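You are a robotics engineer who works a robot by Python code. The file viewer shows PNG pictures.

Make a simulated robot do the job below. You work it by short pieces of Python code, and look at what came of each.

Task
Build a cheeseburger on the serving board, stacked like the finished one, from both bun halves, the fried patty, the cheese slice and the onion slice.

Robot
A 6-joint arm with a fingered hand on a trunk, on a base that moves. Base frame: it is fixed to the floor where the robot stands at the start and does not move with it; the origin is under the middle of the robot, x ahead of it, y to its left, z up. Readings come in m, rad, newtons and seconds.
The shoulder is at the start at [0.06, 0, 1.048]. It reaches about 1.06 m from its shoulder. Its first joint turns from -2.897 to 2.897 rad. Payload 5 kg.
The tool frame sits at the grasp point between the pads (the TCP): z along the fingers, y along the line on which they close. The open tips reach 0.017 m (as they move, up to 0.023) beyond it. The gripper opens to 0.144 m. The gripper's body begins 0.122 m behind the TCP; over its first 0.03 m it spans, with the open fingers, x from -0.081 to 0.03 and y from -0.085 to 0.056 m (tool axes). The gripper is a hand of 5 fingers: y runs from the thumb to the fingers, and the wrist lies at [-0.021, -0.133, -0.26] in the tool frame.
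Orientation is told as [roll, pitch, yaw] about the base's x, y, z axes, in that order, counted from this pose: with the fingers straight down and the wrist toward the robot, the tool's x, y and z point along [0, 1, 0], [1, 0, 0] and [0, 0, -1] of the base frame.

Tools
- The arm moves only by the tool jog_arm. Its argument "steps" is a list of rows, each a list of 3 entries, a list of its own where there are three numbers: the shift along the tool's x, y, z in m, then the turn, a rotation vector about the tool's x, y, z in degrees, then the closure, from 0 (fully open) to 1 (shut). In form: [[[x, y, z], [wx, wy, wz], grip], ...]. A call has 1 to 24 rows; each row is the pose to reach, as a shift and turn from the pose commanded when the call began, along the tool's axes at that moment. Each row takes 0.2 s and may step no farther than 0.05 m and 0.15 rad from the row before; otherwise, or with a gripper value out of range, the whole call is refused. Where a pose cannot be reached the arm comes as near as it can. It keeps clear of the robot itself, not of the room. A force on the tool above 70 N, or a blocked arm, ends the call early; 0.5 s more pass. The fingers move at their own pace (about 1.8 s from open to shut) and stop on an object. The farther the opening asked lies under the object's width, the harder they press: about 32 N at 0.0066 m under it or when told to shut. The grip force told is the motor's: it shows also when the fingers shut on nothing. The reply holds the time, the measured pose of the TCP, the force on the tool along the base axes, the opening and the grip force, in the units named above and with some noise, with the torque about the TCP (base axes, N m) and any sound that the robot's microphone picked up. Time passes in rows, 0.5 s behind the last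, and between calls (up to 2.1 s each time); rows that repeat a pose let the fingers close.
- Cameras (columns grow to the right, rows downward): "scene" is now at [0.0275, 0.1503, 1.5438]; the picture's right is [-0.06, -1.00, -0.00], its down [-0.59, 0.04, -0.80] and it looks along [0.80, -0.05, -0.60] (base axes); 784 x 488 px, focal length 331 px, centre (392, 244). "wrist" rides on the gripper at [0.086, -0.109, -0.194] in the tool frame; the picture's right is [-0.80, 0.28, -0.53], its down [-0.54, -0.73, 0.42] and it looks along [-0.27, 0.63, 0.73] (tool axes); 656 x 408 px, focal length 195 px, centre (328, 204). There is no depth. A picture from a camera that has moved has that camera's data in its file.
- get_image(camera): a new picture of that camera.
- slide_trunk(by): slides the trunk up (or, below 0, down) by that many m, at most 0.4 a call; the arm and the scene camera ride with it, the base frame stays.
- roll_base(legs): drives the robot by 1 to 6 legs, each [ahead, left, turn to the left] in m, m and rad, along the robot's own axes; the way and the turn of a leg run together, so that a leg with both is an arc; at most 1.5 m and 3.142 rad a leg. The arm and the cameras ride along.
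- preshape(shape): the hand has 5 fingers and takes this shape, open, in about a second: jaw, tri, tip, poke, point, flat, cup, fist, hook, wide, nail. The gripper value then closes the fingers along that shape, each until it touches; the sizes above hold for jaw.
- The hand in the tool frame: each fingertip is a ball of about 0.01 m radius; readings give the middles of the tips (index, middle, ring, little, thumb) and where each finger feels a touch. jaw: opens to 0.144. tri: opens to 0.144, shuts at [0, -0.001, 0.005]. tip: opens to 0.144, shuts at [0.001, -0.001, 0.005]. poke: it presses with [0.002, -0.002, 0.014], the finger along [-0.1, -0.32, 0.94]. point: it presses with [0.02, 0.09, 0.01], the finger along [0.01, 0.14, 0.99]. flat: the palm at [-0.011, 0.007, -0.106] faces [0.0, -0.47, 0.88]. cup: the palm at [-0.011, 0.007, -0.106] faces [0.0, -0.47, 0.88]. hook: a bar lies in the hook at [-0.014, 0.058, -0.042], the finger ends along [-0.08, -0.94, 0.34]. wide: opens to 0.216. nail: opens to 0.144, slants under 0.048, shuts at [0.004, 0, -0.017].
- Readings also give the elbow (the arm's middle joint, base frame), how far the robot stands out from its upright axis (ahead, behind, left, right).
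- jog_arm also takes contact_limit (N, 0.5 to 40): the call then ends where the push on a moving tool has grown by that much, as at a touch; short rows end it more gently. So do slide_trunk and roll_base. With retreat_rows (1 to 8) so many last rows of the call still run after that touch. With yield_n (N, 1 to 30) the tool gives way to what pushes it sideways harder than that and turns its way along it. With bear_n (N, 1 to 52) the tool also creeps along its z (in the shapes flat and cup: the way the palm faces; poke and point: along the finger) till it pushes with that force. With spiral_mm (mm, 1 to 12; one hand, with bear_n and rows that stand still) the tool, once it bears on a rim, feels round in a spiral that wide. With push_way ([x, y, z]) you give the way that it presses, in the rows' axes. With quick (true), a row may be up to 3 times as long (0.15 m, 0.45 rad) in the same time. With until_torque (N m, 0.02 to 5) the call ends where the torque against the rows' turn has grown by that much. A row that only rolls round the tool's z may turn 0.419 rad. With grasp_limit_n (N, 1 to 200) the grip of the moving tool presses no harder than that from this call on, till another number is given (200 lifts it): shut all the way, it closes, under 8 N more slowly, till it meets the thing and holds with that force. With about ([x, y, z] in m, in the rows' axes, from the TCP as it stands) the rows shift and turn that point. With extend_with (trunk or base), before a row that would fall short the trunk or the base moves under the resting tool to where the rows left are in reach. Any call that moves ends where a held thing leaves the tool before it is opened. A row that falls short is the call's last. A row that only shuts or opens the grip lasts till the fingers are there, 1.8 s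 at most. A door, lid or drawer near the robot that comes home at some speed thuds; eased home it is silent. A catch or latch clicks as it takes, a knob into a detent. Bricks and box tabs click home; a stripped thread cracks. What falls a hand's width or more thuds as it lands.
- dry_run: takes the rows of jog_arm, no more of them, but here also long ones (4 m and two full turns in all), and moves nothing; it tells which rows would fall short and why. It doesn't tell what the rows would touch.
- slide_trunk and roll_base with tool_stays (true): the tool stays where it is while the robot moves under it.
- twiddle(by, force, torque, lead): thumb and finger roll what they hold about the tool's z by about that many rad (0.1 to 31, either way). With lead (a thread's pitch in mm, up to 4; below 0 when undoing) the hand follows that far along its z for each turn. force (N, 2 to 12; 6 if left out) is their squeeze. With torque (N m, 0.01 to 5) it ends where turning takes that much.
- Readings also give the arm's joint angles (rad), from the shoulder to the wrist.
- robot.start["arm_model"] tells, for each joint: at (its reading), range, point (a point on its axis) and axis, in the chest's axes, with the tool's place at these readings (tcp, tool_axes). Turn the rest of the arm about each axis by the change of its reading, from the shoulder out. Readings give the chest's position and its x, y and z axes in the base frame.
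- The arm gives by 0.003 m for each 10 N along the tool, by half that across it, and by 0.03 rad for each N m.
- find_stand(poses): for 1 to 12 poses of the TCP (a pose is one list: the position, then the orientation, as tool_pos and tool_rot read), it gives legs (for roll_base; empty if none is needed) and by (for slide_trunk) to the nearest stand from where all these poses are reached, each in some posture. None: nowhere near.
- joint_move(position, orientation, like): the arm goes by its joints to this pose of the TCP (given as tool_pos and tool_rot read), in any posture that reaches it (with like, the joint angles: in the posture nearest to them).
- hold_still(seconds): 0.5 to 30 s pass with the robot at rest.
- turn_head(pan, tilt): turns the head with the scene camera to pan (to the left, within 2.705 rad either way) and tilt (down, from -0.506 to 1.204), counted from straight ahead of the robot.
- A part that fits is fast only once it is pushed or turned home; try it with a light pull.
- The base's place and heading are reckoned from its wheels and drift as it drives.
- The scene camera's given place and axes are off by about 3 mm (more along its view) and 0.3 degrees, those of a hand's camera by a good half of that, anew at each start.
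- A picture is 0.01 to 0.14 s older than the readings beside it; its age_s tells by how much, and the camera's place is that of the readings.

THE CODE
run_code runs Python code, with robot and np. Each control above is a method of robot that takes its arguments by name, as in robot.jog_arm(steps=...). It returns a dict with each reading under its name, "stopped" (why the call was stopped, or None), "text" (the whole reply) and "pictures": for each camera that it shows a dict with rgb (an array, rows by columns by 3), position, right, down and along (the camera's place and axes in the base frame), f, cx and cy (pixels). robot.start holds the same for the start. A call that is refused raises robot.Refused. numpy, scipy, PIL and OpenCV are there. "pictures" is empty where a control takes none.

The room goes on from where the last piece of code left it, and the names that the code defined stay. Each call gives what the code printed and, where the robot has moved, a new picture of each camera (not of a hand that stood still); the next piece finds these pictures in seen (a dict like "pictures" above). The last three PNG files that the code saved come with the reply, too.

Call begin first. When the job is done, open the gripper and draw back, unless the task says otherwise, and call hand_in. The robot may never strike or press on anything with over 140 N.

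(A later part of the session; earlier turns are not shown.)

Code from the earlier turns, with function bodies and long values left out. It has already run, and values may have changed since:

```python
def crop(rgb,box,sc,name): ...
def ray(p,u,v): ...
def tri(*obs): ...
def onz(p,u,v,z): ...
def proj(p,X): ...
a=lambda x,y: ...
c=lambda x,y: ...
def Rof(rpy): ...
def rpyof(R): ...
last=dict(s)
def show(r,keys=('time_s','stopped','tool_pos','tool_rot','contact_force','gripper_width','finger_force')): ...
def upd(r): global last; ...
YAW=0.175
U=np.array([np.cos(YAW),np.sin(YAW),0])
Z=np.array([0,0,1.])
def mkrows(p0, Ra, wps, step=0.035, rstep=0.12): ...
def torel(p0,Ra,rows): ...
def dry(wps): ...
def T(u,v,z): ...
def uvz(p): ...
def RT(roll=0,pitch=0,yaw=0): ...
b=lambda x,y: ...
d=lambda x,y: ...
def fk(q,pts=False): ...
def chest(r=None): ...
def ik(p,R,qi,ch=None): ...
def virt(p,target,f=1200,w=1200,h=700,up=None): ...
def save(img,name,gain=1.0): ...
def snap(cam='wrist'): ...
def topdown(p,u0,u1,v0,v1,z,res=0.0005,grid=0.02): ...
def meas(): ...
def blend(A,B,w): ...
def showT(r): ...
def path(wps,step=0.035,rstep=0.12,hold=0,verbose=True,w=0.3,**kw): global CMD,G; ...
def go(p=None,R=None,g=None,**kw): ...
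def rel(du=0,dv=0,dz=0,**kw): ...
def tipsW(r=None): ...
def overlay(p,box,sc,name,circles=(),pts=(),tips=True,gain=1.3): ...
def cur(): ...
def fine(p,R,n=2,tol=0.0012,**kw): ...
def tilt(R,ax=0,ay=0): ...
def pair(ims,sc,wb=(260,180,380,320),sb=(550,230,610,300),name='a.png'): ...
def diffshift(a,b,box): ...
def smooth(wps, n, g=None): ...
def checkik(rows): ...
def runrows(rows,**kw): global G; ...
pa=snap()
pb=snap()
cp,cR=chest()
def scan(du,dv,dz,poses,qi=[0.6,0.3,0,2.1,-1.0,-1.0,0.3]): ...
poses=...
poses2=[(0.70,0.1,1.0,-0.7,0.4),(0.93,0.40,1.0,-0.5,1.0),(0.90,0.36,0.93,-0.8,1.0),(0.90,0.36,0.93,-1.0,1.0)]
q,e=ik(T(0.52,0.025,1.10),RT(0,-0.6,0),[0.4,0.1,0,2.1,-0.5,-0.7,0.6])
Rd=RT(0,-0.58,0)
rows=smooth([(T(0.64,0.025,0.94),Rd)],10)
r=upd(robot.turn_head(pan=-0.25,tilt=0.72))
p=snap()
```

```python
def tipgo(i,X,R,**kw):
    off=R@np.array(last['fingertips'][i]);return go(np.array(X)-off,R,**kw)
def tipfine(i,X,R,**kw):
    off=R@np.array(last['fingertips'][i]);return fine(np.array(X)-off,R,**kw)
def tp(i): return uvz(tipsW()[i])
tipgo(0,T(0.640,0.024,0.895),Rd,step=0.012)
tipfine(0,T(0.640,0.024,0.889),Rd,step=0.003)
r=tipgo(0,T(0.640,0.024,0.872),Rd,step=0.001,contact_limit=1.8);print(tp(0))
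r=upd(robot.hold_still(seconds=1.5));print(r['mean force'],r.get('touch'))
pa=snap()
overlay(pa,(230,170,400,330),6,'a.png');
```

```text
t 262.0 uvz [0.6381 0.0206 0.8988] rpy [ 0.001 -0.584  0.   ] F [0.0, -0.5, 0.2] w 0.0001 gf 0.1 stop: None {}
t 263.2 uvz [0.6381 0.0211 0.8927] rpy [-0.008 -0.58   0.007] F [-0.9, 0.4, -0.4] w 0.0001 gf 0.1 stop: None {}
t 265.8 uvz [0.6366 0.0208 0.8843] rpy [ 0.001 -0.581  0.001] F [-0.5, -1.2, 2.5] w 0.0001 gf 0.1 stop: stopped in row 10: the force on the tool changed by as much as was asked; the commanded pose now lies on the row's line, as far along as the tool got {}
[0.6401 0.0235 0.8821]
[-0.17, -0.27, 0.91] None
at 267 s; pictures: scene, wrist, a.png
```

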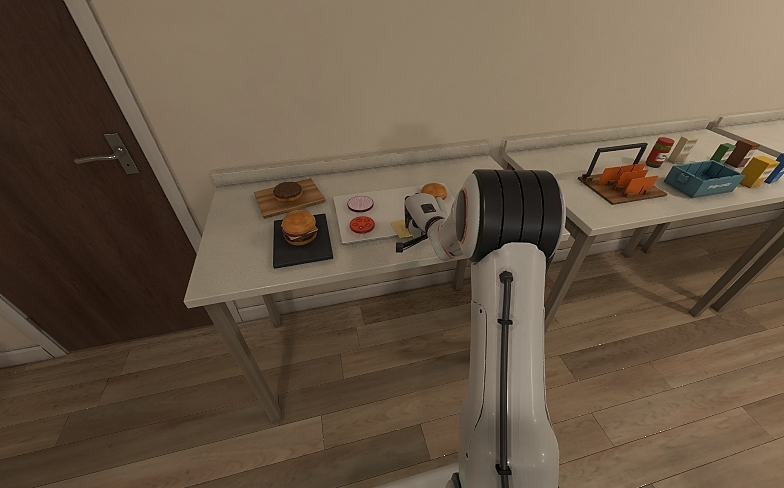

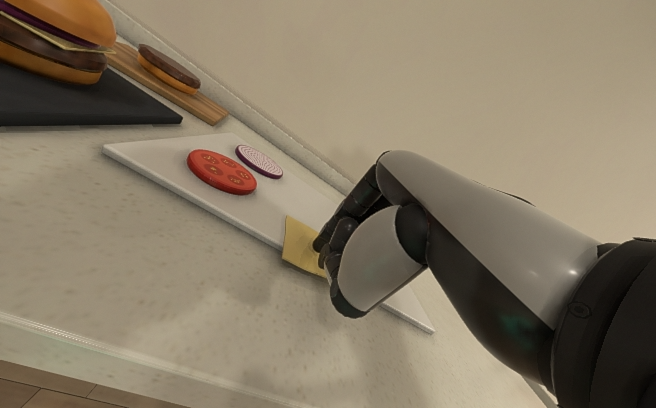

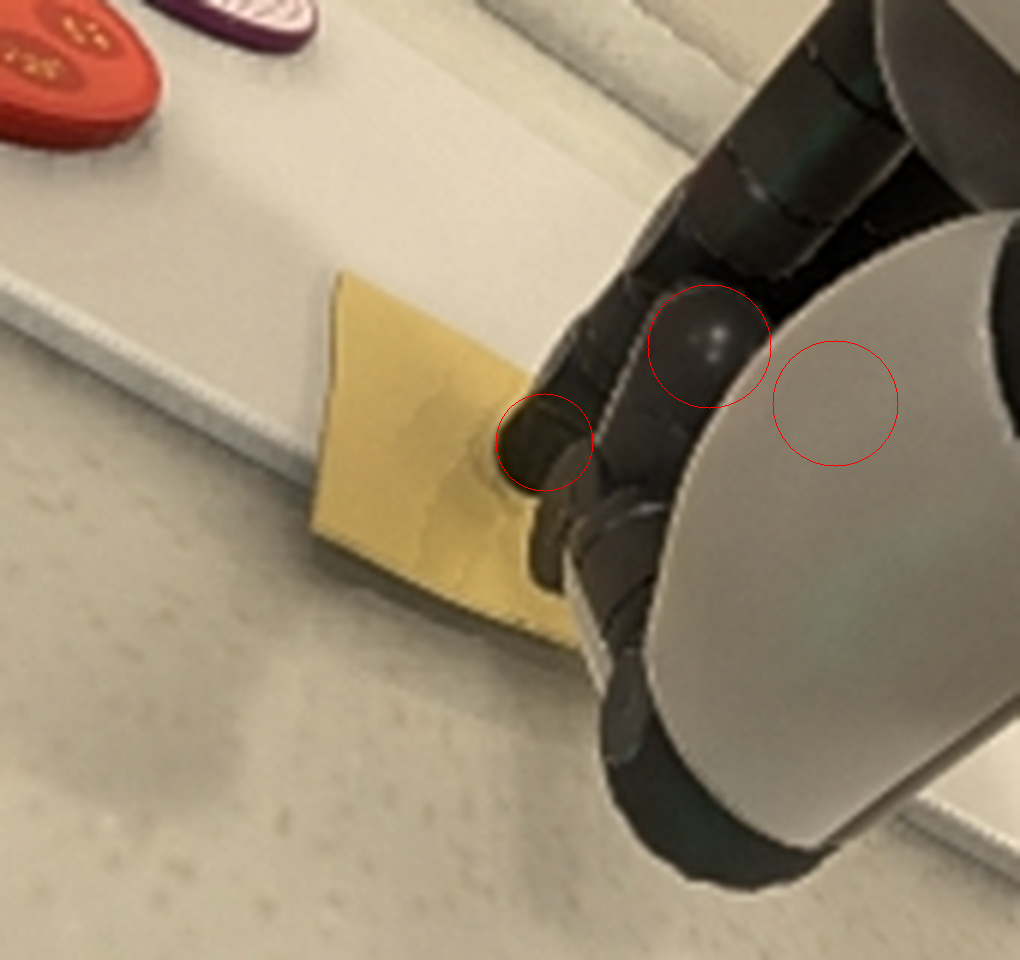

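```python
def down(): return (meas()[1].T@np.array([0,0,-1.])).tolist()
r=rel(du=-0.012,step=0.0015,bear_n=1.5,push_way=down());print(tp(0))
pb=snap()
save(np.hstack([topdown(q_,0.55,0.72,-0.04,0.11,0.8715,0.00025,0.02) for q_ in (pa,pb)]),'a.png')
```

```text
t 269.2 uvz [0.625  0.0218 0.885 ] rpy [ 0.001 -0.581  0.001] F [0.1, -0.1, 0.8] w 0.0001 gf 0.1 stop: None {}
[0.6299 0.0251 0.8813]
at 269 s; pictures: scene, wrist, a.png
```

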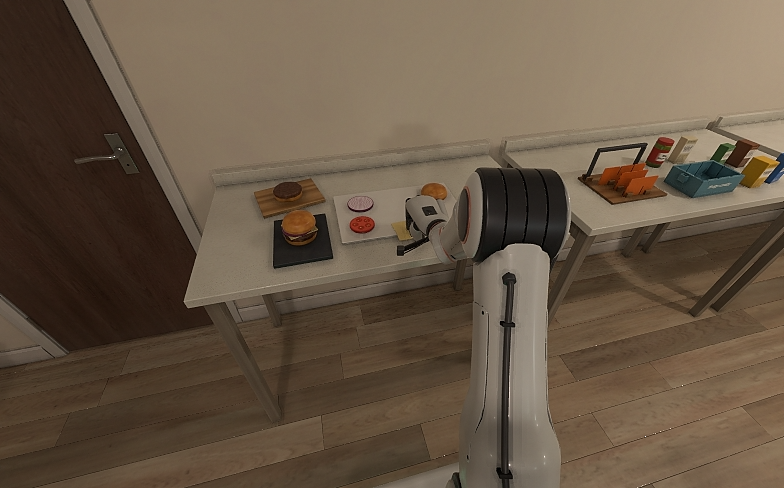

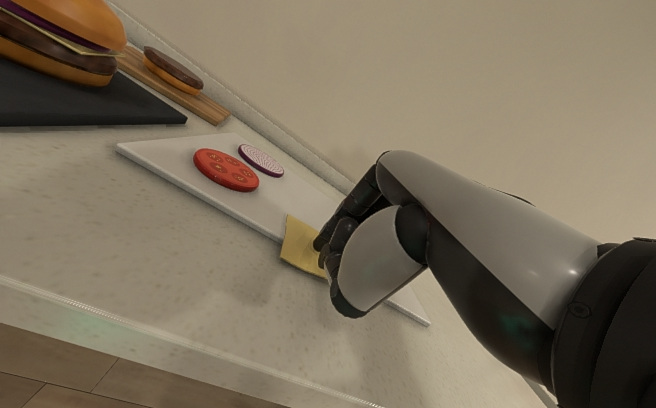

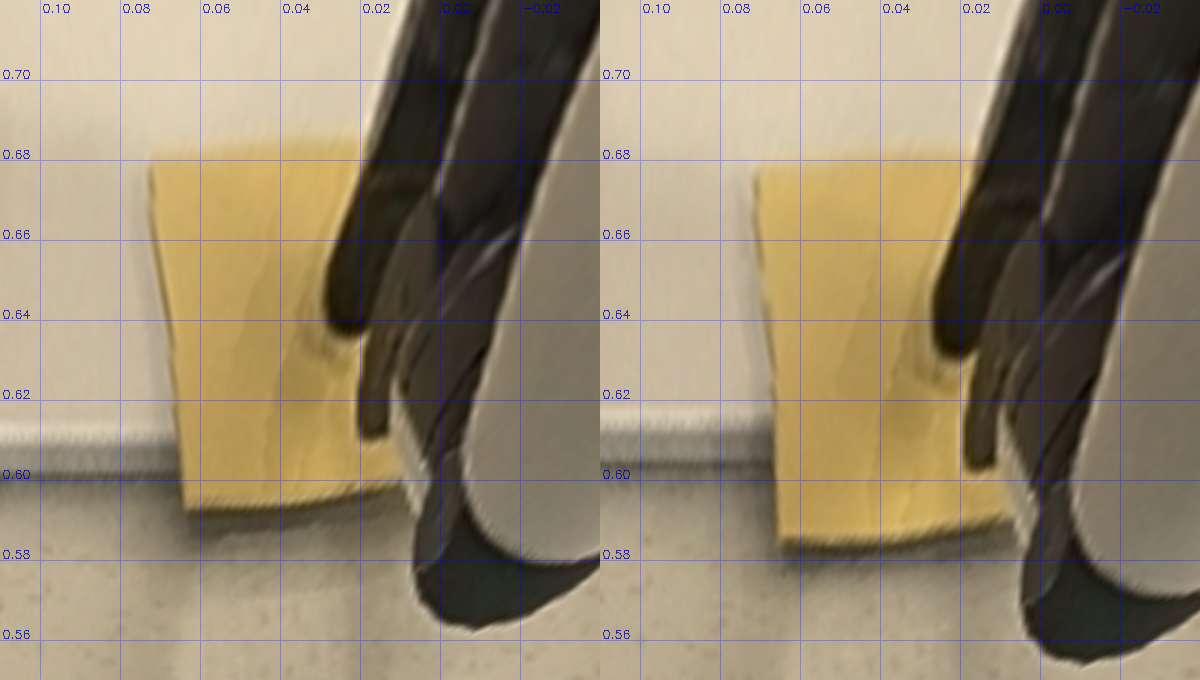

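```python
def press_at(u,v,zs):
    t=tp(0)
    tipgo(0,T(t[0],t[1],max(t[2],zs+0.01)+0.012),Rd,step=0.006,verbose=False)
    tipgo(0,T(u,v,max(t[2],zs+0.01)+0.012),Rd,step=0.015,verbose=False)
    tipgo(0,T(u,v,zs+0.016),Rd,step=0.005,verbose=False)
    tipfine(0,T(u,v,zs+0.016),Rd,step=0.003)
    r=tipgo(0,T(u,v,zs+0.003),Rd,step=0.001,contact_limit=1.8);print(tp(0))
    return r
press_at(0.664,0.026,0.872)
r=rel(du=-0.034,step=0.0016,bear_n=1.5,push_way=down());print(tp(0))
pa=snap()
r=rel(dz=0.05,step=0.008)
go(T(0.60,-0.04,0.98),RT(0,-0.45,0))
pb=snap()
overlay(pa,(230,170,400,330),6,'a.png',tips=False);
save(topdown(pb,0.48,0.70,-0.05,0.11,0.864,0.00025,0.02),'b.png')
```

```text
t 272.3 uvz [0.6624 0.0233 0.8914] rpy [-0.009 -0.581  0.007] F [-0.5, 0.1, -0.6] w 0.0001 gf 0.1 stop: None {}
t 274.6 uvz [0.6625 0.0235 0.8851] rpy [ 0.001 -0.582  0.002] F [-1.4, -1.4, 0.9] w 0.0001 gf 0.0 stop: stopped in row 9: the force on the tool changed by as much as was asked; the commanded pose now lies on the row's line, as far along as the tool got {}
[0.6658 0.0267 0.8816]
t 279.5 uvz [0.6283 0.0235 0.887 ] rpy [ 0.001 -0.582  0.002] F [0.6, -0.3, -0.3] w 0.0001 gf 0.0 stop: None {}
[0.6245 0.0274 0.8825]
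t 281.4 uvz [0.6294 0.0236 0.9362] rpy [-0.001 -0.582  0.002] F [0.6, 0.0, -0.2] w 0.0001 gf 0.1 stop: None {}
t 282.6 uvz [ 0.5997 -0.0385  0.9794] rpy [ 0.003 -0.45   0.003] F [-0.1, -0.5, -1.0] w 0.0001 gf 0.1 stop: None {}
at 283 s; pictures: scene, wrist, a.png, b.png
```

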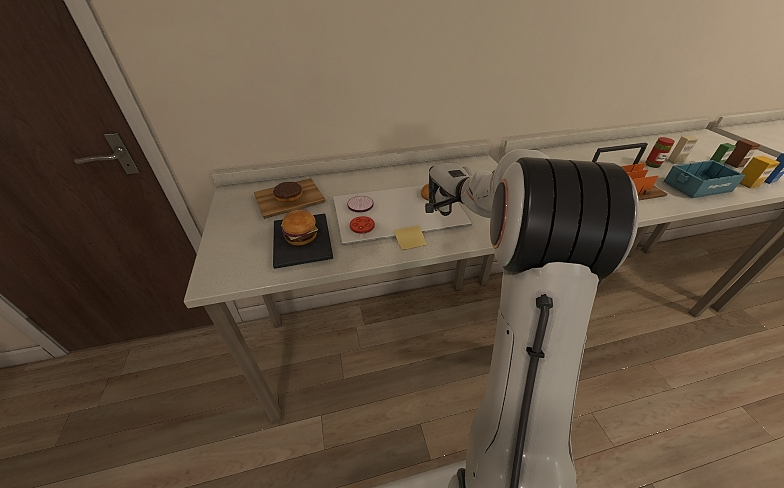

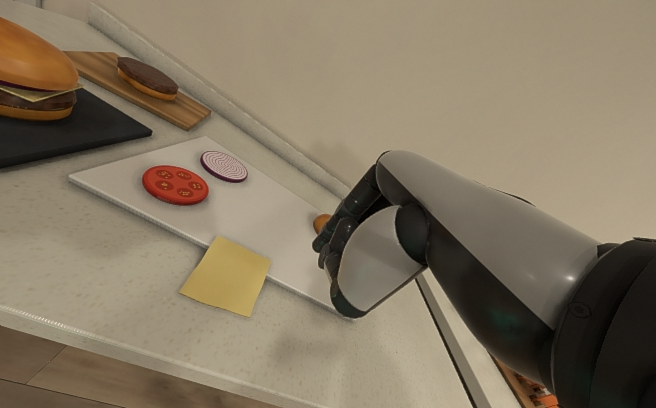

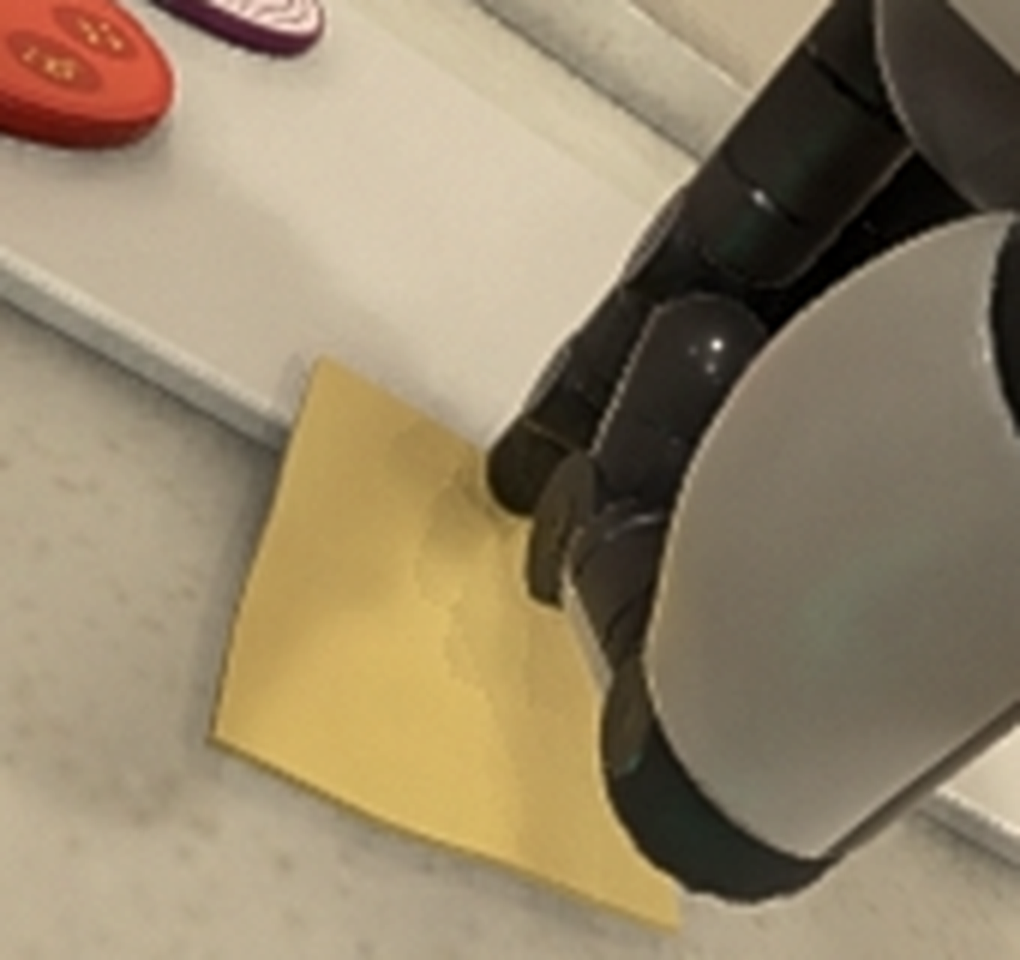

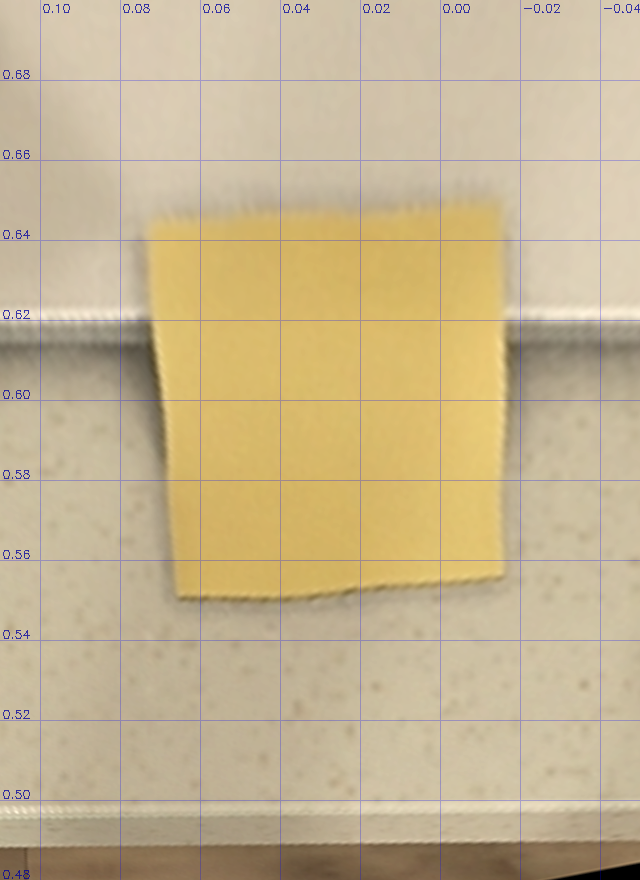

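```python
tipgo(0,T(0.580,0.026,0.90),Rd,step=0.02)
press_at(0.580,0.026,0.863)
r=rel(du=-0.028,step=0.0016,bear_n=1.5,push_way=down());print(tp(0))
pa=snap()
r=rel(du=-0.028,step=0.0016,bear_n=1.5,push_way=down());print(tp(0))
r=rel(dz=0.04,step=0.008)
go(T(0.56,-0.04,0.97),RT(0,-0.45,0))
pb=snap()
overlay(pa,(230,170,400,330),6,'a.png',tips=False);
save(topdown(pb,0.44,0.66,-0.05,0.11,0.8615,0.00025,0.02),'b.png')
```

```text
t 284.4 uvz [0.5756 0.0192 0.9033] rpy [ 0.    -0.581 -0.006] F [0.0, 0.4, -0.3] w 0.0001 gf 0.1 stop: None {}
t 289.0 uvz [0.578  0.0213 0.8818] rpy [-0.002 -0.576  0.007] F [0.2, 0.6, 0.4] w 0.0001 gf 0.0 stop: None {}
t 291.3 uvz [0.5764 0.0222 0.876 ] rpy [-0.002 -0.576  0.007] F [-0.1, 0.3, 1.1] w 0.0001 gf 0.0 stop: stopped in row 9: the force on the tool changed by as much as was asked; the commanded pose now lies on the row's line, as far along as the tool got {}
[0.5793 0.0256 0.8725]
t 295.2 uvz [0.5483 0.0231 0.8754] rpy [ 0.    -0.579  0.   ] F [0.6, 0.4, 1.6] w 0.0001 gf 0.1 stop: None {}
[0.5517 0.0262 0.872 ]
t 299.3 uvz [0.5196 0.0231 0.8757] rpy [ 0.    -0.579 -0.002] F [-0.3, 0.5, 1.2] w 0.0001 gf 0.1 stop: None {}
[0.516  0.0269 0.8713]
t 300.9 uvz [0.5187 0.0219 0.9177] rpy [-0.002 -0.579  0.   ] F [-0.6, -0.2, 1.1] w 0.0001 gf 0.0 stop: None {}
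t 302.2 uvz [ 0.5628 -0.0408  0.9694] rpy [ 0.007 -0.451  0.001] F [0.3, -0.4, 0.1] w 0.0001 gf 0.2 stop: None {}
at 302 s; pictures: scene, wrist, a.png, b.png
```

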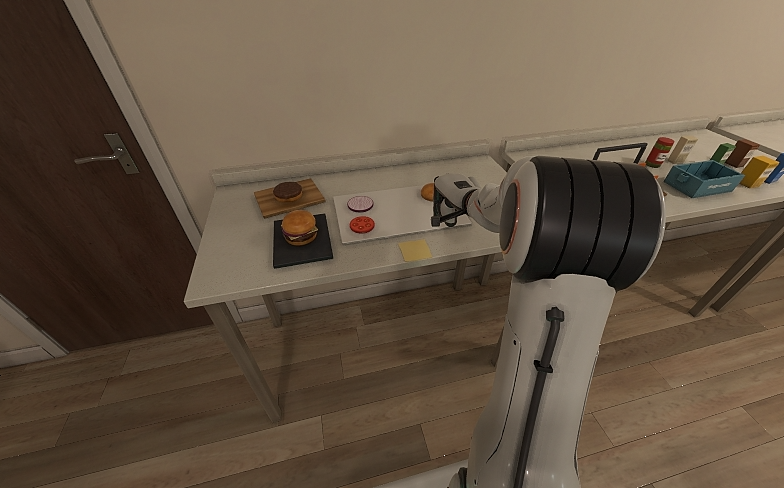

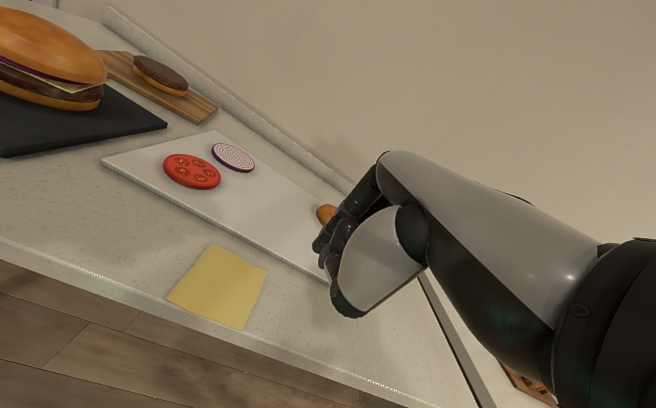

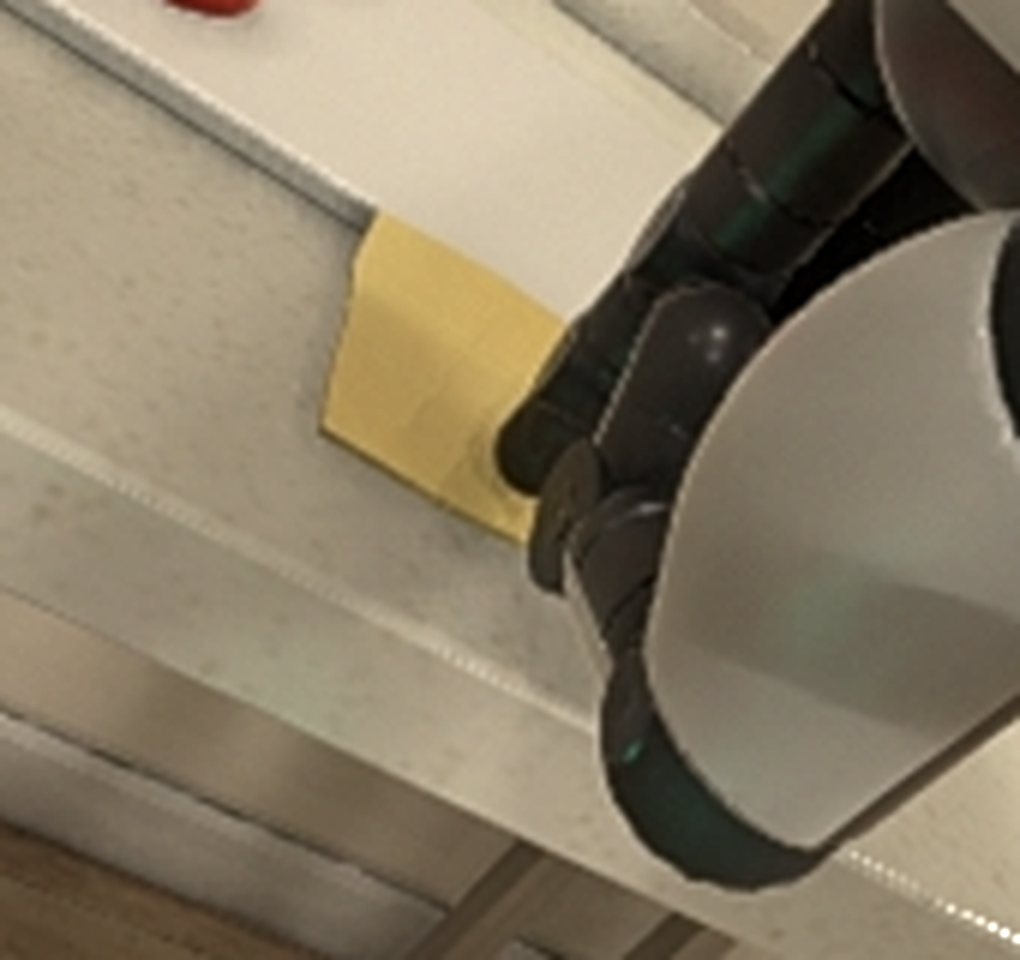

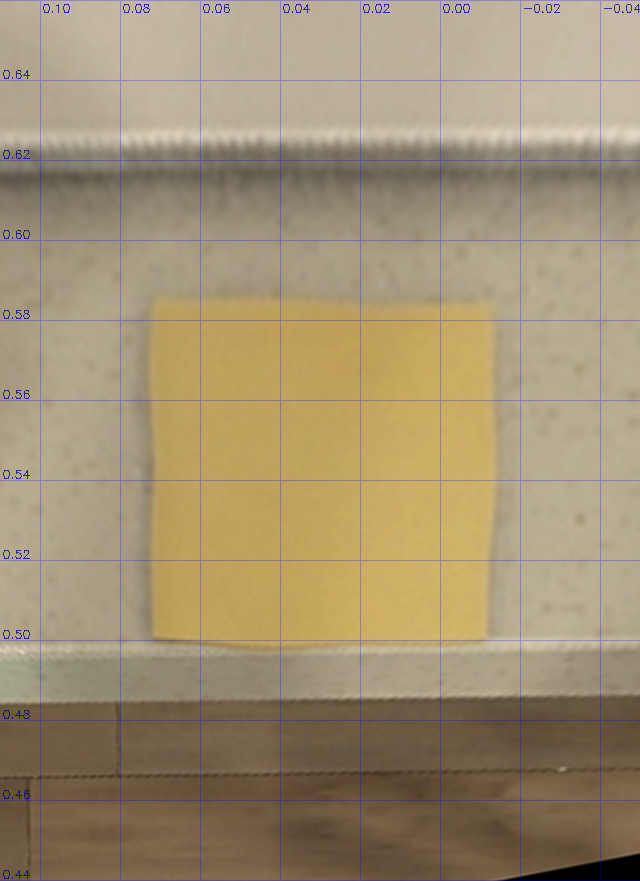

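```python
tipgo(0,T(0.548,0.0295,0.90),Rd,step=0.02)
press_at(0.548,0.0295,0.862)
t0=tp(0)
r=rel(du=-0.024,step=0.0016,bear_n=1.5,push_way=down());print(tp(0)-t0)
r=rel(dz=0.04,step=0.008)
go(T(0.56,-0.04,0.97),RT(0,-0.45,0))
pb=snap()
go(T(0.50,-0.01,0.97),RT(0,-0.9,0))
pc=snap()
save(np.hstack([topdown(q_,0.44,0.62,-0.05,0.11,0.8615,0.00025,0.02) for q_ in (pb,pc)]),'b.png')
```

```text
t 303.7 uvz [0.5453 0.0269 0.9029] rpy [-0.007 -0.578  0.001] F [0.0, -0.5, 0.4] w 0.0001 gf 0.1 stop: None {}
t 308.2 uvz [0.5458 0.0262 0.8817] rpy [ 0.002 -0.583  0.005] F [-0.8, -0.4, 0.4] w 0.0001 gf 0.1 stop: None {}
t 310.8 uvz [0.5464 0.0265 0.8751] rpy [ 0.006 -0.573 -0.003] F [-0.7, -0.2, -0.2] w 0.0001 gf 0.1 stop: stopped in row 11: the force on the tool changed by as much as was asked; the commanded pose now lies on the row's line, as far along as the tool got {}
[0.5507 0.0295 0.8716]
t 314.5 uvz [0.5218 0.0264 0.8773] rpy [ 0.004 -0.573 -0.006] F [1.4, -0.2, 4.0] w 0.0001 gf 0.0 stop: None {}
[-0.0349  0.0014  0.0007]
t 316.0 uvz [0.5217 0.0265 0.914 ] rpy [ 0.005 -0.574 -0.005] F [0.3, -0.4, -0.3] w 0.0001 gf 0.0 stop: None {}
t 317.1 uvz [ 0.5581 -0.0397  0.9706] rpy [ 0.    -0.449  0.006] F [0.1, -0.4, 0.4] w 0.0001 gf 0.0 stop: None {}
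t 318.4 uvz [ 0.5016 -0.0105  0.9696] rpy [-0.004 -0.904 -0.005] F [-0.1, 0.9, 0.2] w 0.0001 gf 0.1 stop: None {}
at 318 s; pictures: scene, wrist, b.png
```

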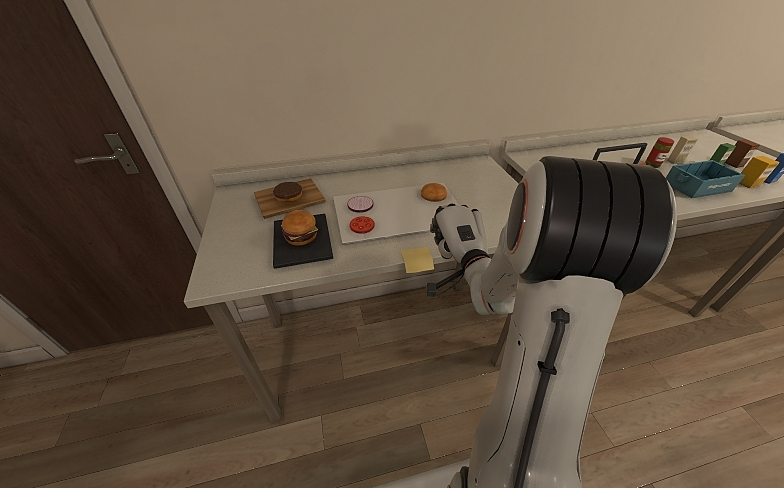

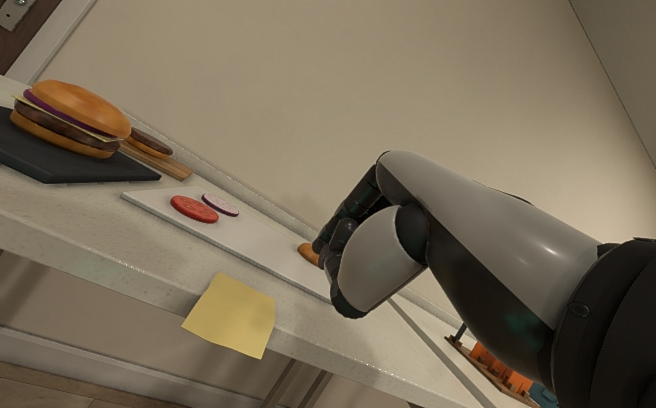

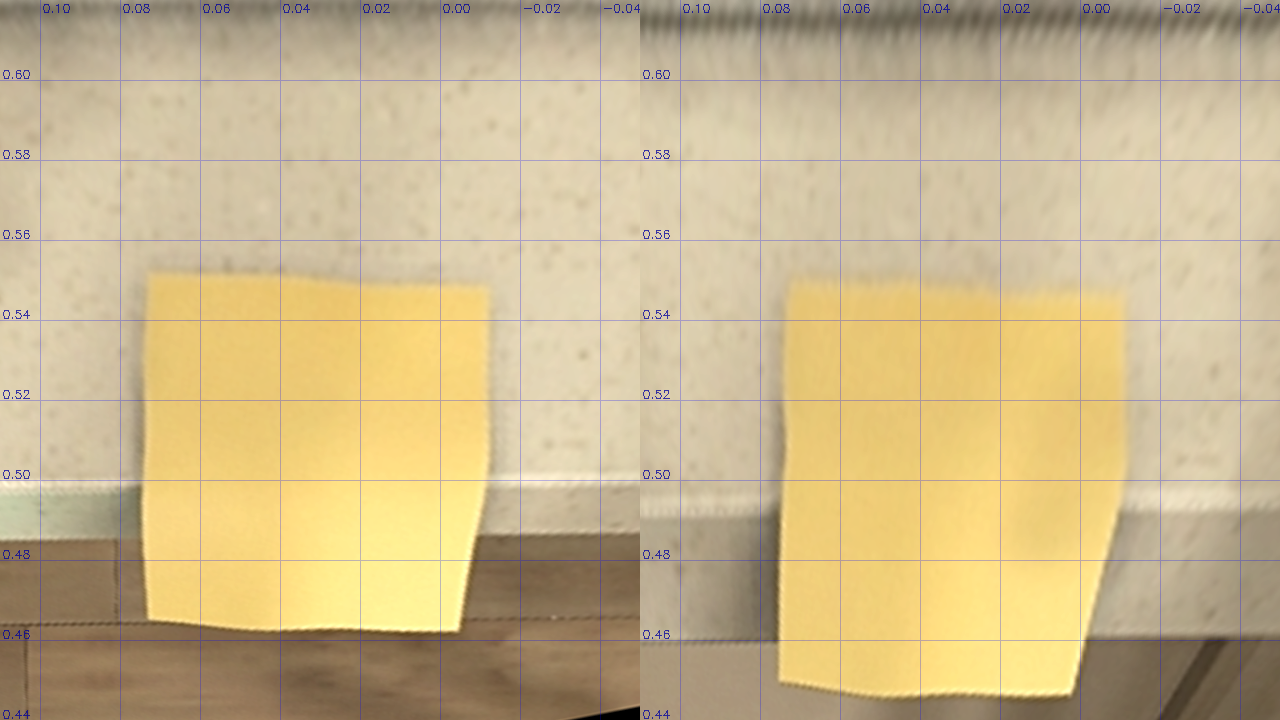

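```python
def tri_td(lst,z):
    return tri(*[(p_,*proj(p_,T(u,v,z))) for p_,u,v in lst])
for n,l in {'FL':[(pb,0.4655,0.073),(pc,0.450,0.0752)],'FR':[(pb,0.4625,-0.0045),(pc,0.4465,0.002)],'BL':[(pb,0.552,0.073),(pc,0.550,0.073)]}.items():
    x,e=tri_td(l,0.8615);print(n,uvz(x),e)
go(T(0.43,0.03,0.97),RT(0,-1.0,0))
r=upd(robot.preshape(shape='tri'));G=0
r=go(g=0.55,hold=4,grasp_limit_n=10);print(r['fingertips'])
Re=RT(0,-1.15,0)
off=Re@np.array(last['fingertips'][4])
rows=smooth([(T(0.425,0.03,0.90)-off,Re),(T(0.44,0.03,0.822)-off,Re)],12);Q=checkik(rows)
dry([(rows[-1][0],Re),(T(0.483,0.03,0.822)-off,Re)])
```

```text
FL [0.4727 0.075  0.8425] [0.0002, 0.0002]
FR [ 0.4699 -0.0087  0.8414] [0.0, 0.0]
BL [0.5532 0.0731 0.8599] [0.0001, 0.0001]
t 319.6 uvz [0.4292 0.0288 0.9688] rpy [ 0.001 -0.999 -0.002] F [0.0, -0.8, -0.2] w 0.0001 gf 0.0 stop: None {}
t 323.2 uvz [0.4291 0.0288 0.9689] rpy [ 0.003 -0.999  0.   ] F [-0.7, -0.1, -0.9] w 0.0644 gf 0.1 stop: None {}
[[0.0118, 0.0422, 0.0063], [-0.0115, 0.043, 0.0047], [-0.035, -0.0099, -0.0783], [-0.0518, -0.0104, -0.0883], [0.0, -0.0438, 0.0036]]
max err 0.0 max step [0.01 0.1  0.   0.03 0.1  0.17 0.06] min|q5| 1.66 end [ 0.44  0.83  0.    2.32  0.39 -2.26  0.81]
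every row is in reach
fingertips at the last pose, as now bent (base frame): [[0.506, 0.133, 0.901], [0.51, 0.11, 0.902], [0.417, 0.07, 0.888], [0.412, 0.051, 0.891], [0.472, 0.115, 0.823]]
at 323 s; pictures: scene, wrist
```

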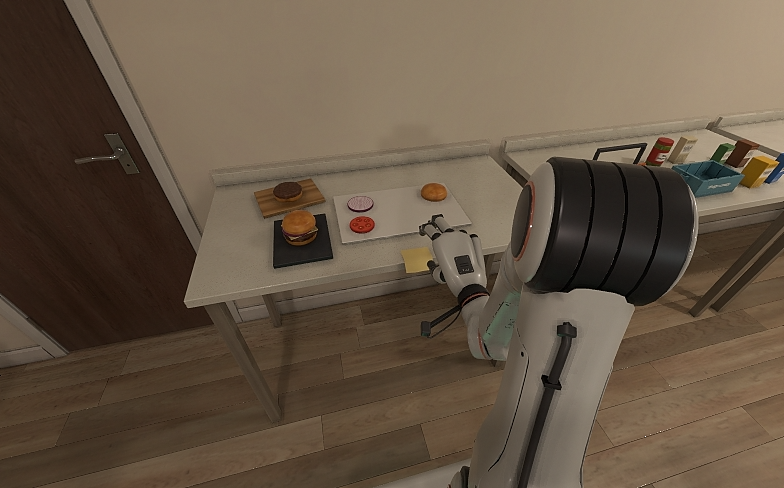

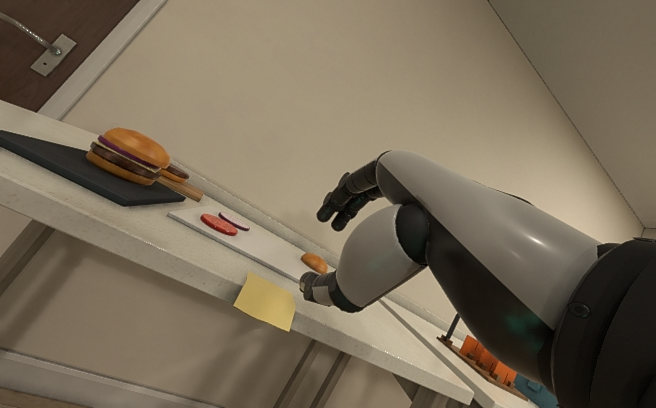

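```python
CV=0.0325
rows=smooth([(T(0.425,CV,0.90)-off,Re),(T(0.44,CV,0.820)-off,Re)],12);runrows(rows);print(tp(4))
tipfine(4,T(0.445,CV,0.820),Re,step=0.005)
pa=snap()
tipgo(4,T(0.482,CV,0.820),Re,step=0.004,contact_limit=3);print(tp(4),tp(0))
pb=snap()
save(np.hstack([overlay(q_,(230,170,400,350),4,None) for q_ in (pa,pb)]),'a.png')
```

```text
t 325.9 uvz [0.4551 0.0351 0.8625] rpy [-0.007 -1.153  0.01 ] F [0.1, 0.5, 1.0] w 0.0645 gf 0.1 stop: None {}
[0.4406 0.0349 0.821 ]
t 327.3 uvz [0.4593 0.0333 0.8619] rpy [ 0.01  -1.148 -0.009] F [0.4, -0.5, -0.6] w 0.0645 gf 0.1 stop: None {}
t 329.7 uvz [0.496  0.0326 0.8608] rpy [ 0.01  -1.148 -0.007] F [0.2, 0.4, 0.1] w 0.0645 gf 0.0 stop: None {}
[0.4813 0.0328 0.8194] [0.519  0.0443 0.8967]
at 330 s; pictures: scene, wrist, a.png
```

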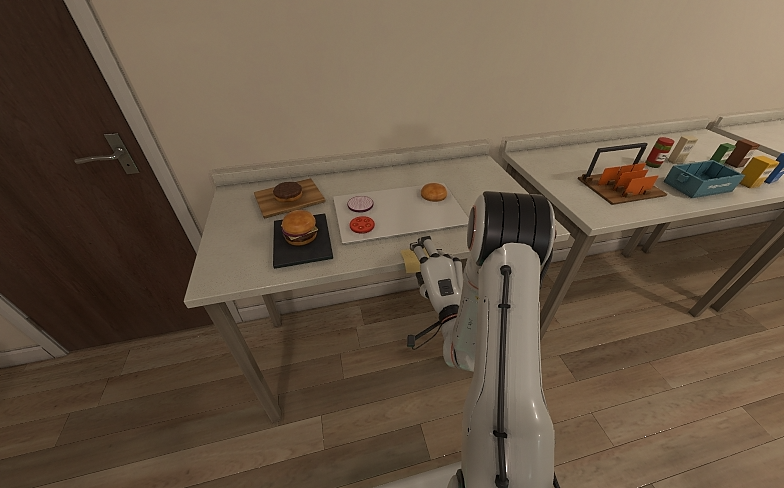

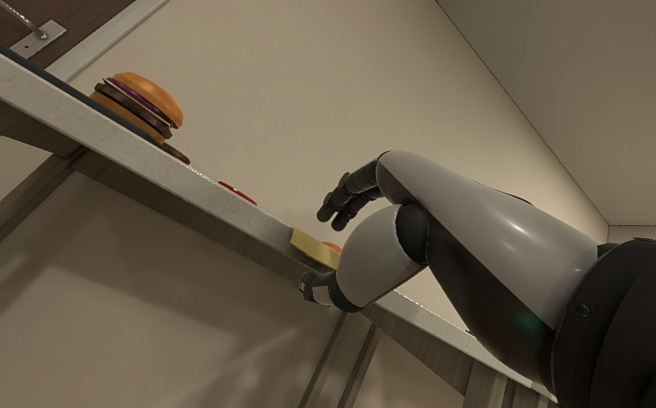

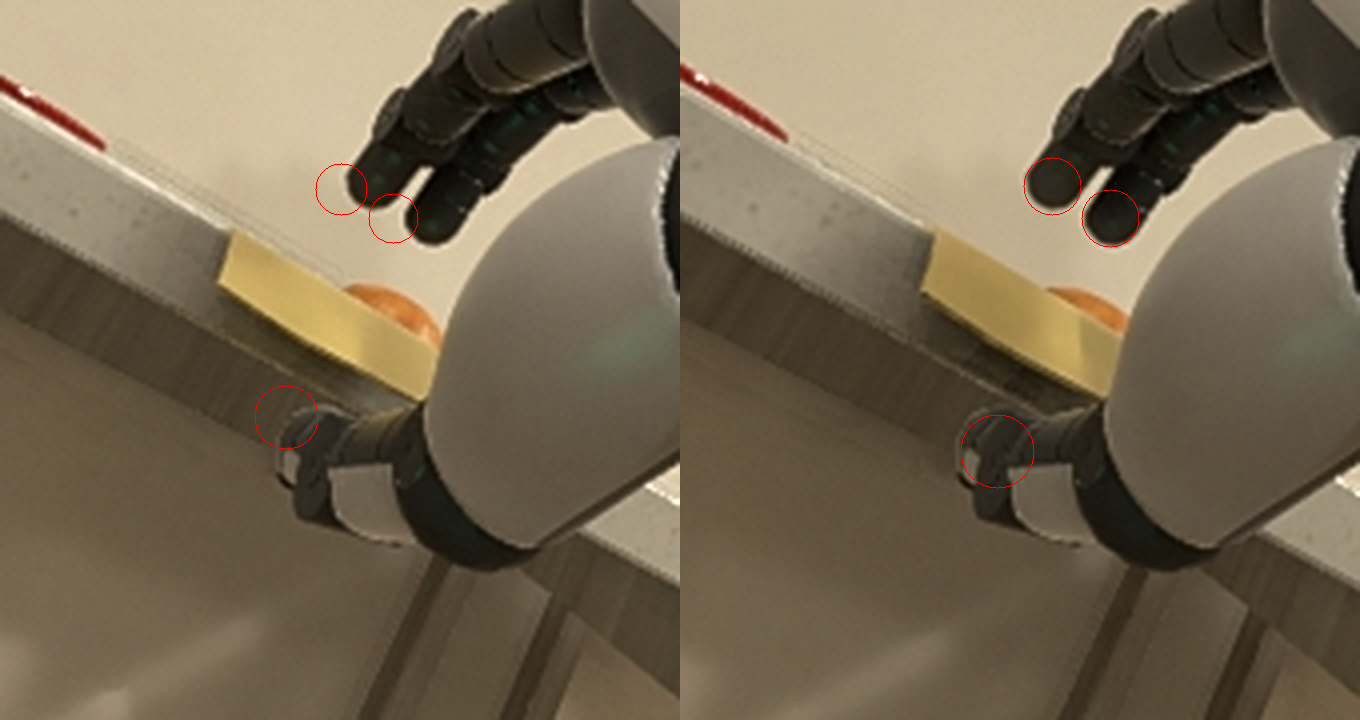

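```python
tipgo(4,T(0.483,CV,0.846),Re,step=0.004,contact_limit=3);print(tp(4),tp(0))
pa=snap()
p0,Ra=cur();rows=[]
for k in range(1,9):
    g=0.55+0.30*k/8;rows.append((p0-U*0.0088*k/8+Z*0.001*k/8,Re,g))
runrows(rows+[rows[-1]]*2,grasp_limit_n=10);print(tp(4),tp(0))
pb=snap()
save(np.hstack([overlay(q_,(230,170,400,350),4,None,tips=False) for q_ in (pa,pb)]),'a.png')
crop(snap('scene')['rgb'],(385,225,465,295),10,'b.png')
```

```text
t 331.6 uvz [0.4991 0.0311 0.8867] rpy [-0.016 -1.154  0.018] F [-0.2, 0.1, -0.7] w 0.0645 gf 0.1 stop: None {}
[0.4847 0.0308 0.8452] [0.5219 0.0432 0.9227]
t 334.4 uvz [0.4901 0.0312 0.8886] rpy [ 0.01  -1.146 -0.018] F [0.3, 0.7, -0.5] w 0.0204 gf 0.1 stop: None {}
[0.485  0.0314 0.8664] [0.5027 0.0427 0.9043]
at 335 s; pictures: scene, wrist, a.png, b.png
```

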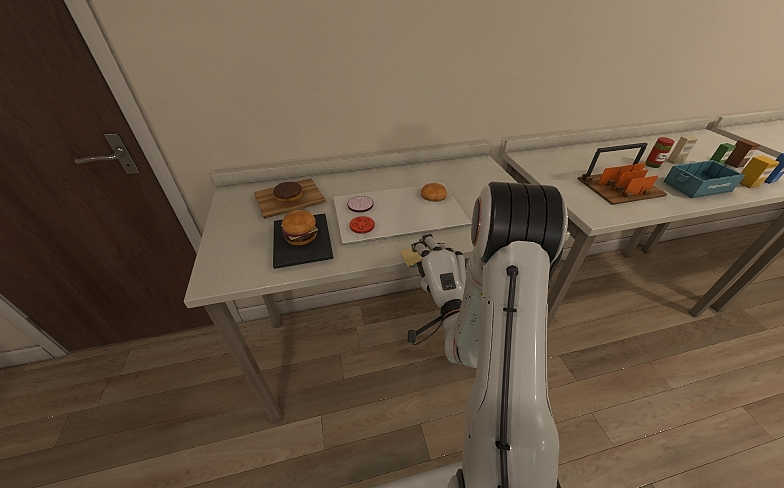

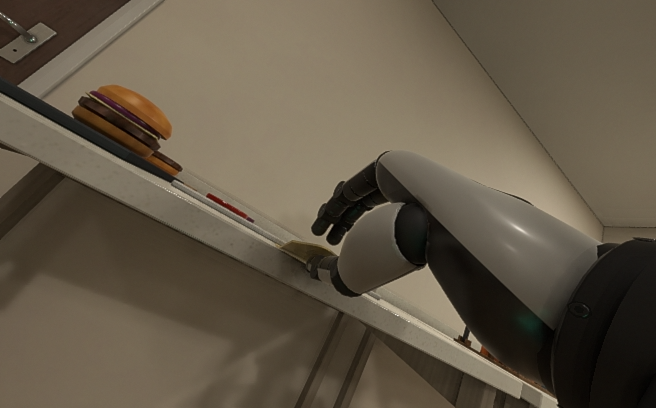

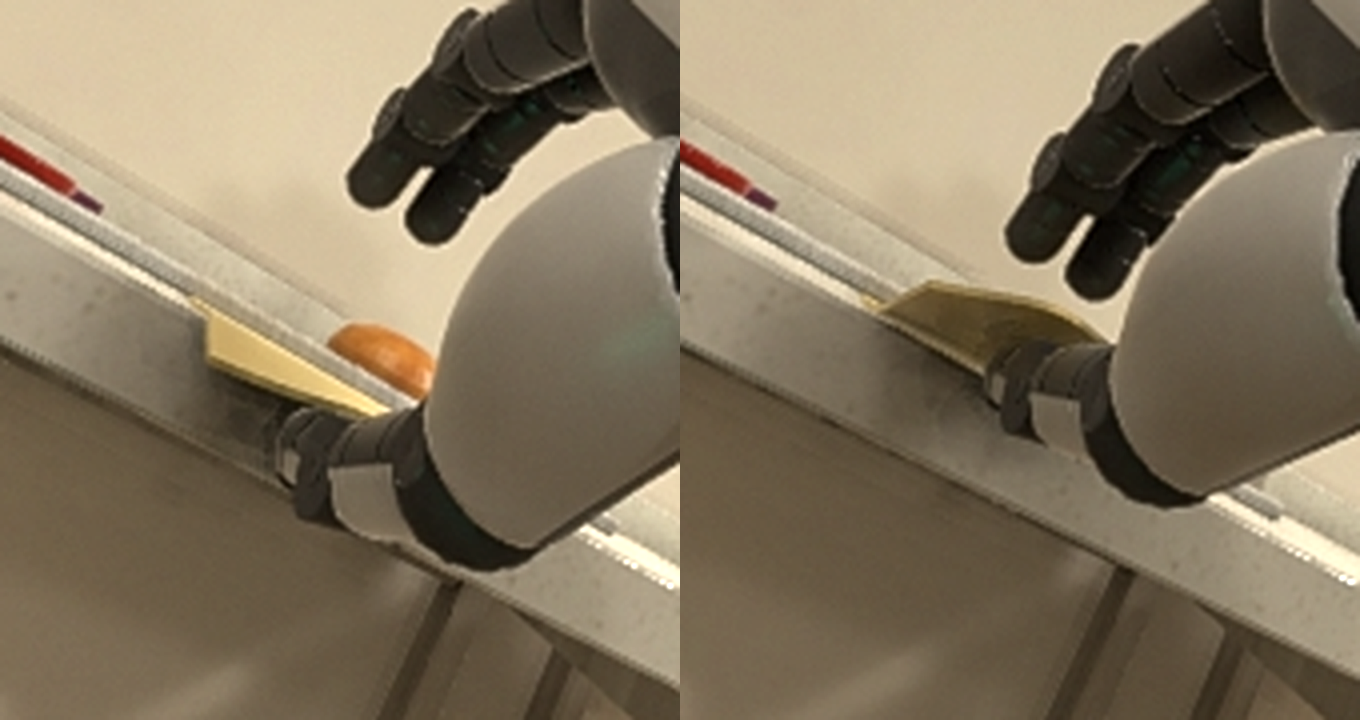

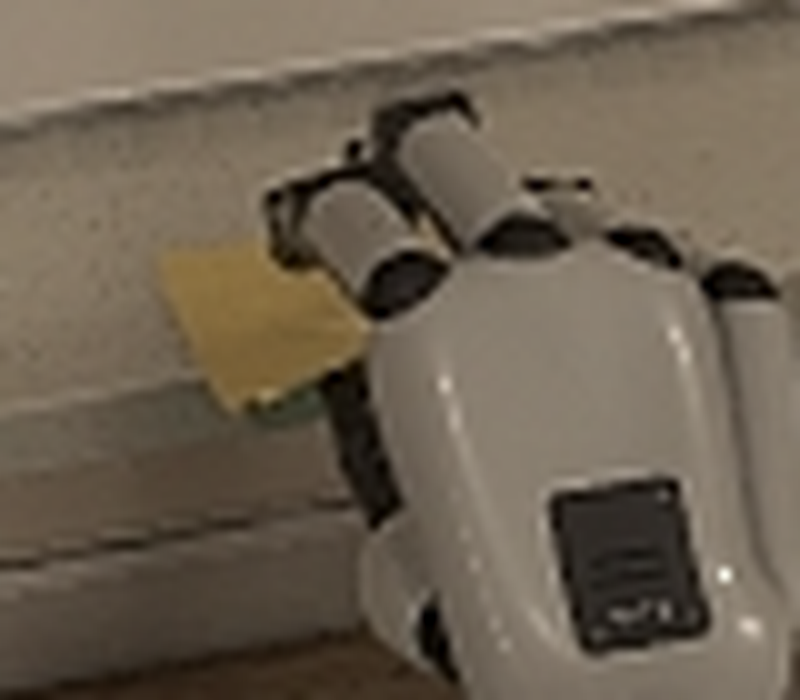

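```python
p0,Ra=cur();yv=Ra[:,1]
rows=[(p0-yv*0.004*k/3,Ra,0.85+0.07*k/3) for k in (1,2,3)]
runrows(rows+[rows[-1]],grasp_limit_n=3);print(tp(4),tp(0))
p0,Ra=cur()
rows=[(p0-yv*0.003*k/4,Ra,1.0) for k in (1,2,3,4)]
runrows(rows+[rows[-1]]*4,grasp_limit_n=3);print(last['fingertips'])
pa=snap()
for i in range(2):
    r=upd(robot.hold_still(seconds=1.5));showT(r);print(r['fingertips'][0],r['fingertips'][1],r['fingertips'][4])
pb=snap()
save(np.hstack([overlay(q_,(255,190,375,310),6,None,tips=False) for q_ in (pa,pb)]),'a.png')
```

```text
t 335.9 uvz [0.4878 0.0323 0.8848] rpy [ 0.008 -1.146 -0.018] F [-0.6, 0.8, -0.3] w 0.0125 gf 0.2 stop: None {}
[0.485  0.0324 0.8674] [0.5008 0.0439 0.8976]
t 338.5 uvz [0.4878 0.0308 0.8824] rpy [ 0.01  -1.146 -0.018] F [0.0, -0.4, 0.7] w 0.0001 gf 3.4 stop: None {}
[[0.0137, 0.0037, 0.0067], [-0.0123, 0.0054, 0.0077], [-0.0356, -0.0094, -0.0861], [-0.0527, -0.0096, -0.095], [-0.0014, -0.0132, 0.006]]
t 340.0 uvz [0.4878 0.0308 0.8825] rpy [ 0.01  -1.146 -0.018] F [-0.4, -0.7, 0.4] w 0.0001 gf 3.1 stop: None {}
[0.0137, 0.0037, 0.0067] [-0.0123, 0.0054, 0.0077] [-0.0014, -0.0132, 0.006]
t 341.5 uvz [0.4878 0.0308 0.8825] rpy [ 0.01  -1.146 -0.018] F [0.1, -0.1, 0.0] w 0.0001 gf 3.4 stop: None {}
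[0.0137, 0.0037, 0.0067] [-0.0123, 0.0054, 0.0077] [-0.0014, -0.0132, 0.006]
at 342 s; pictures: scene, wrist, a.png
```

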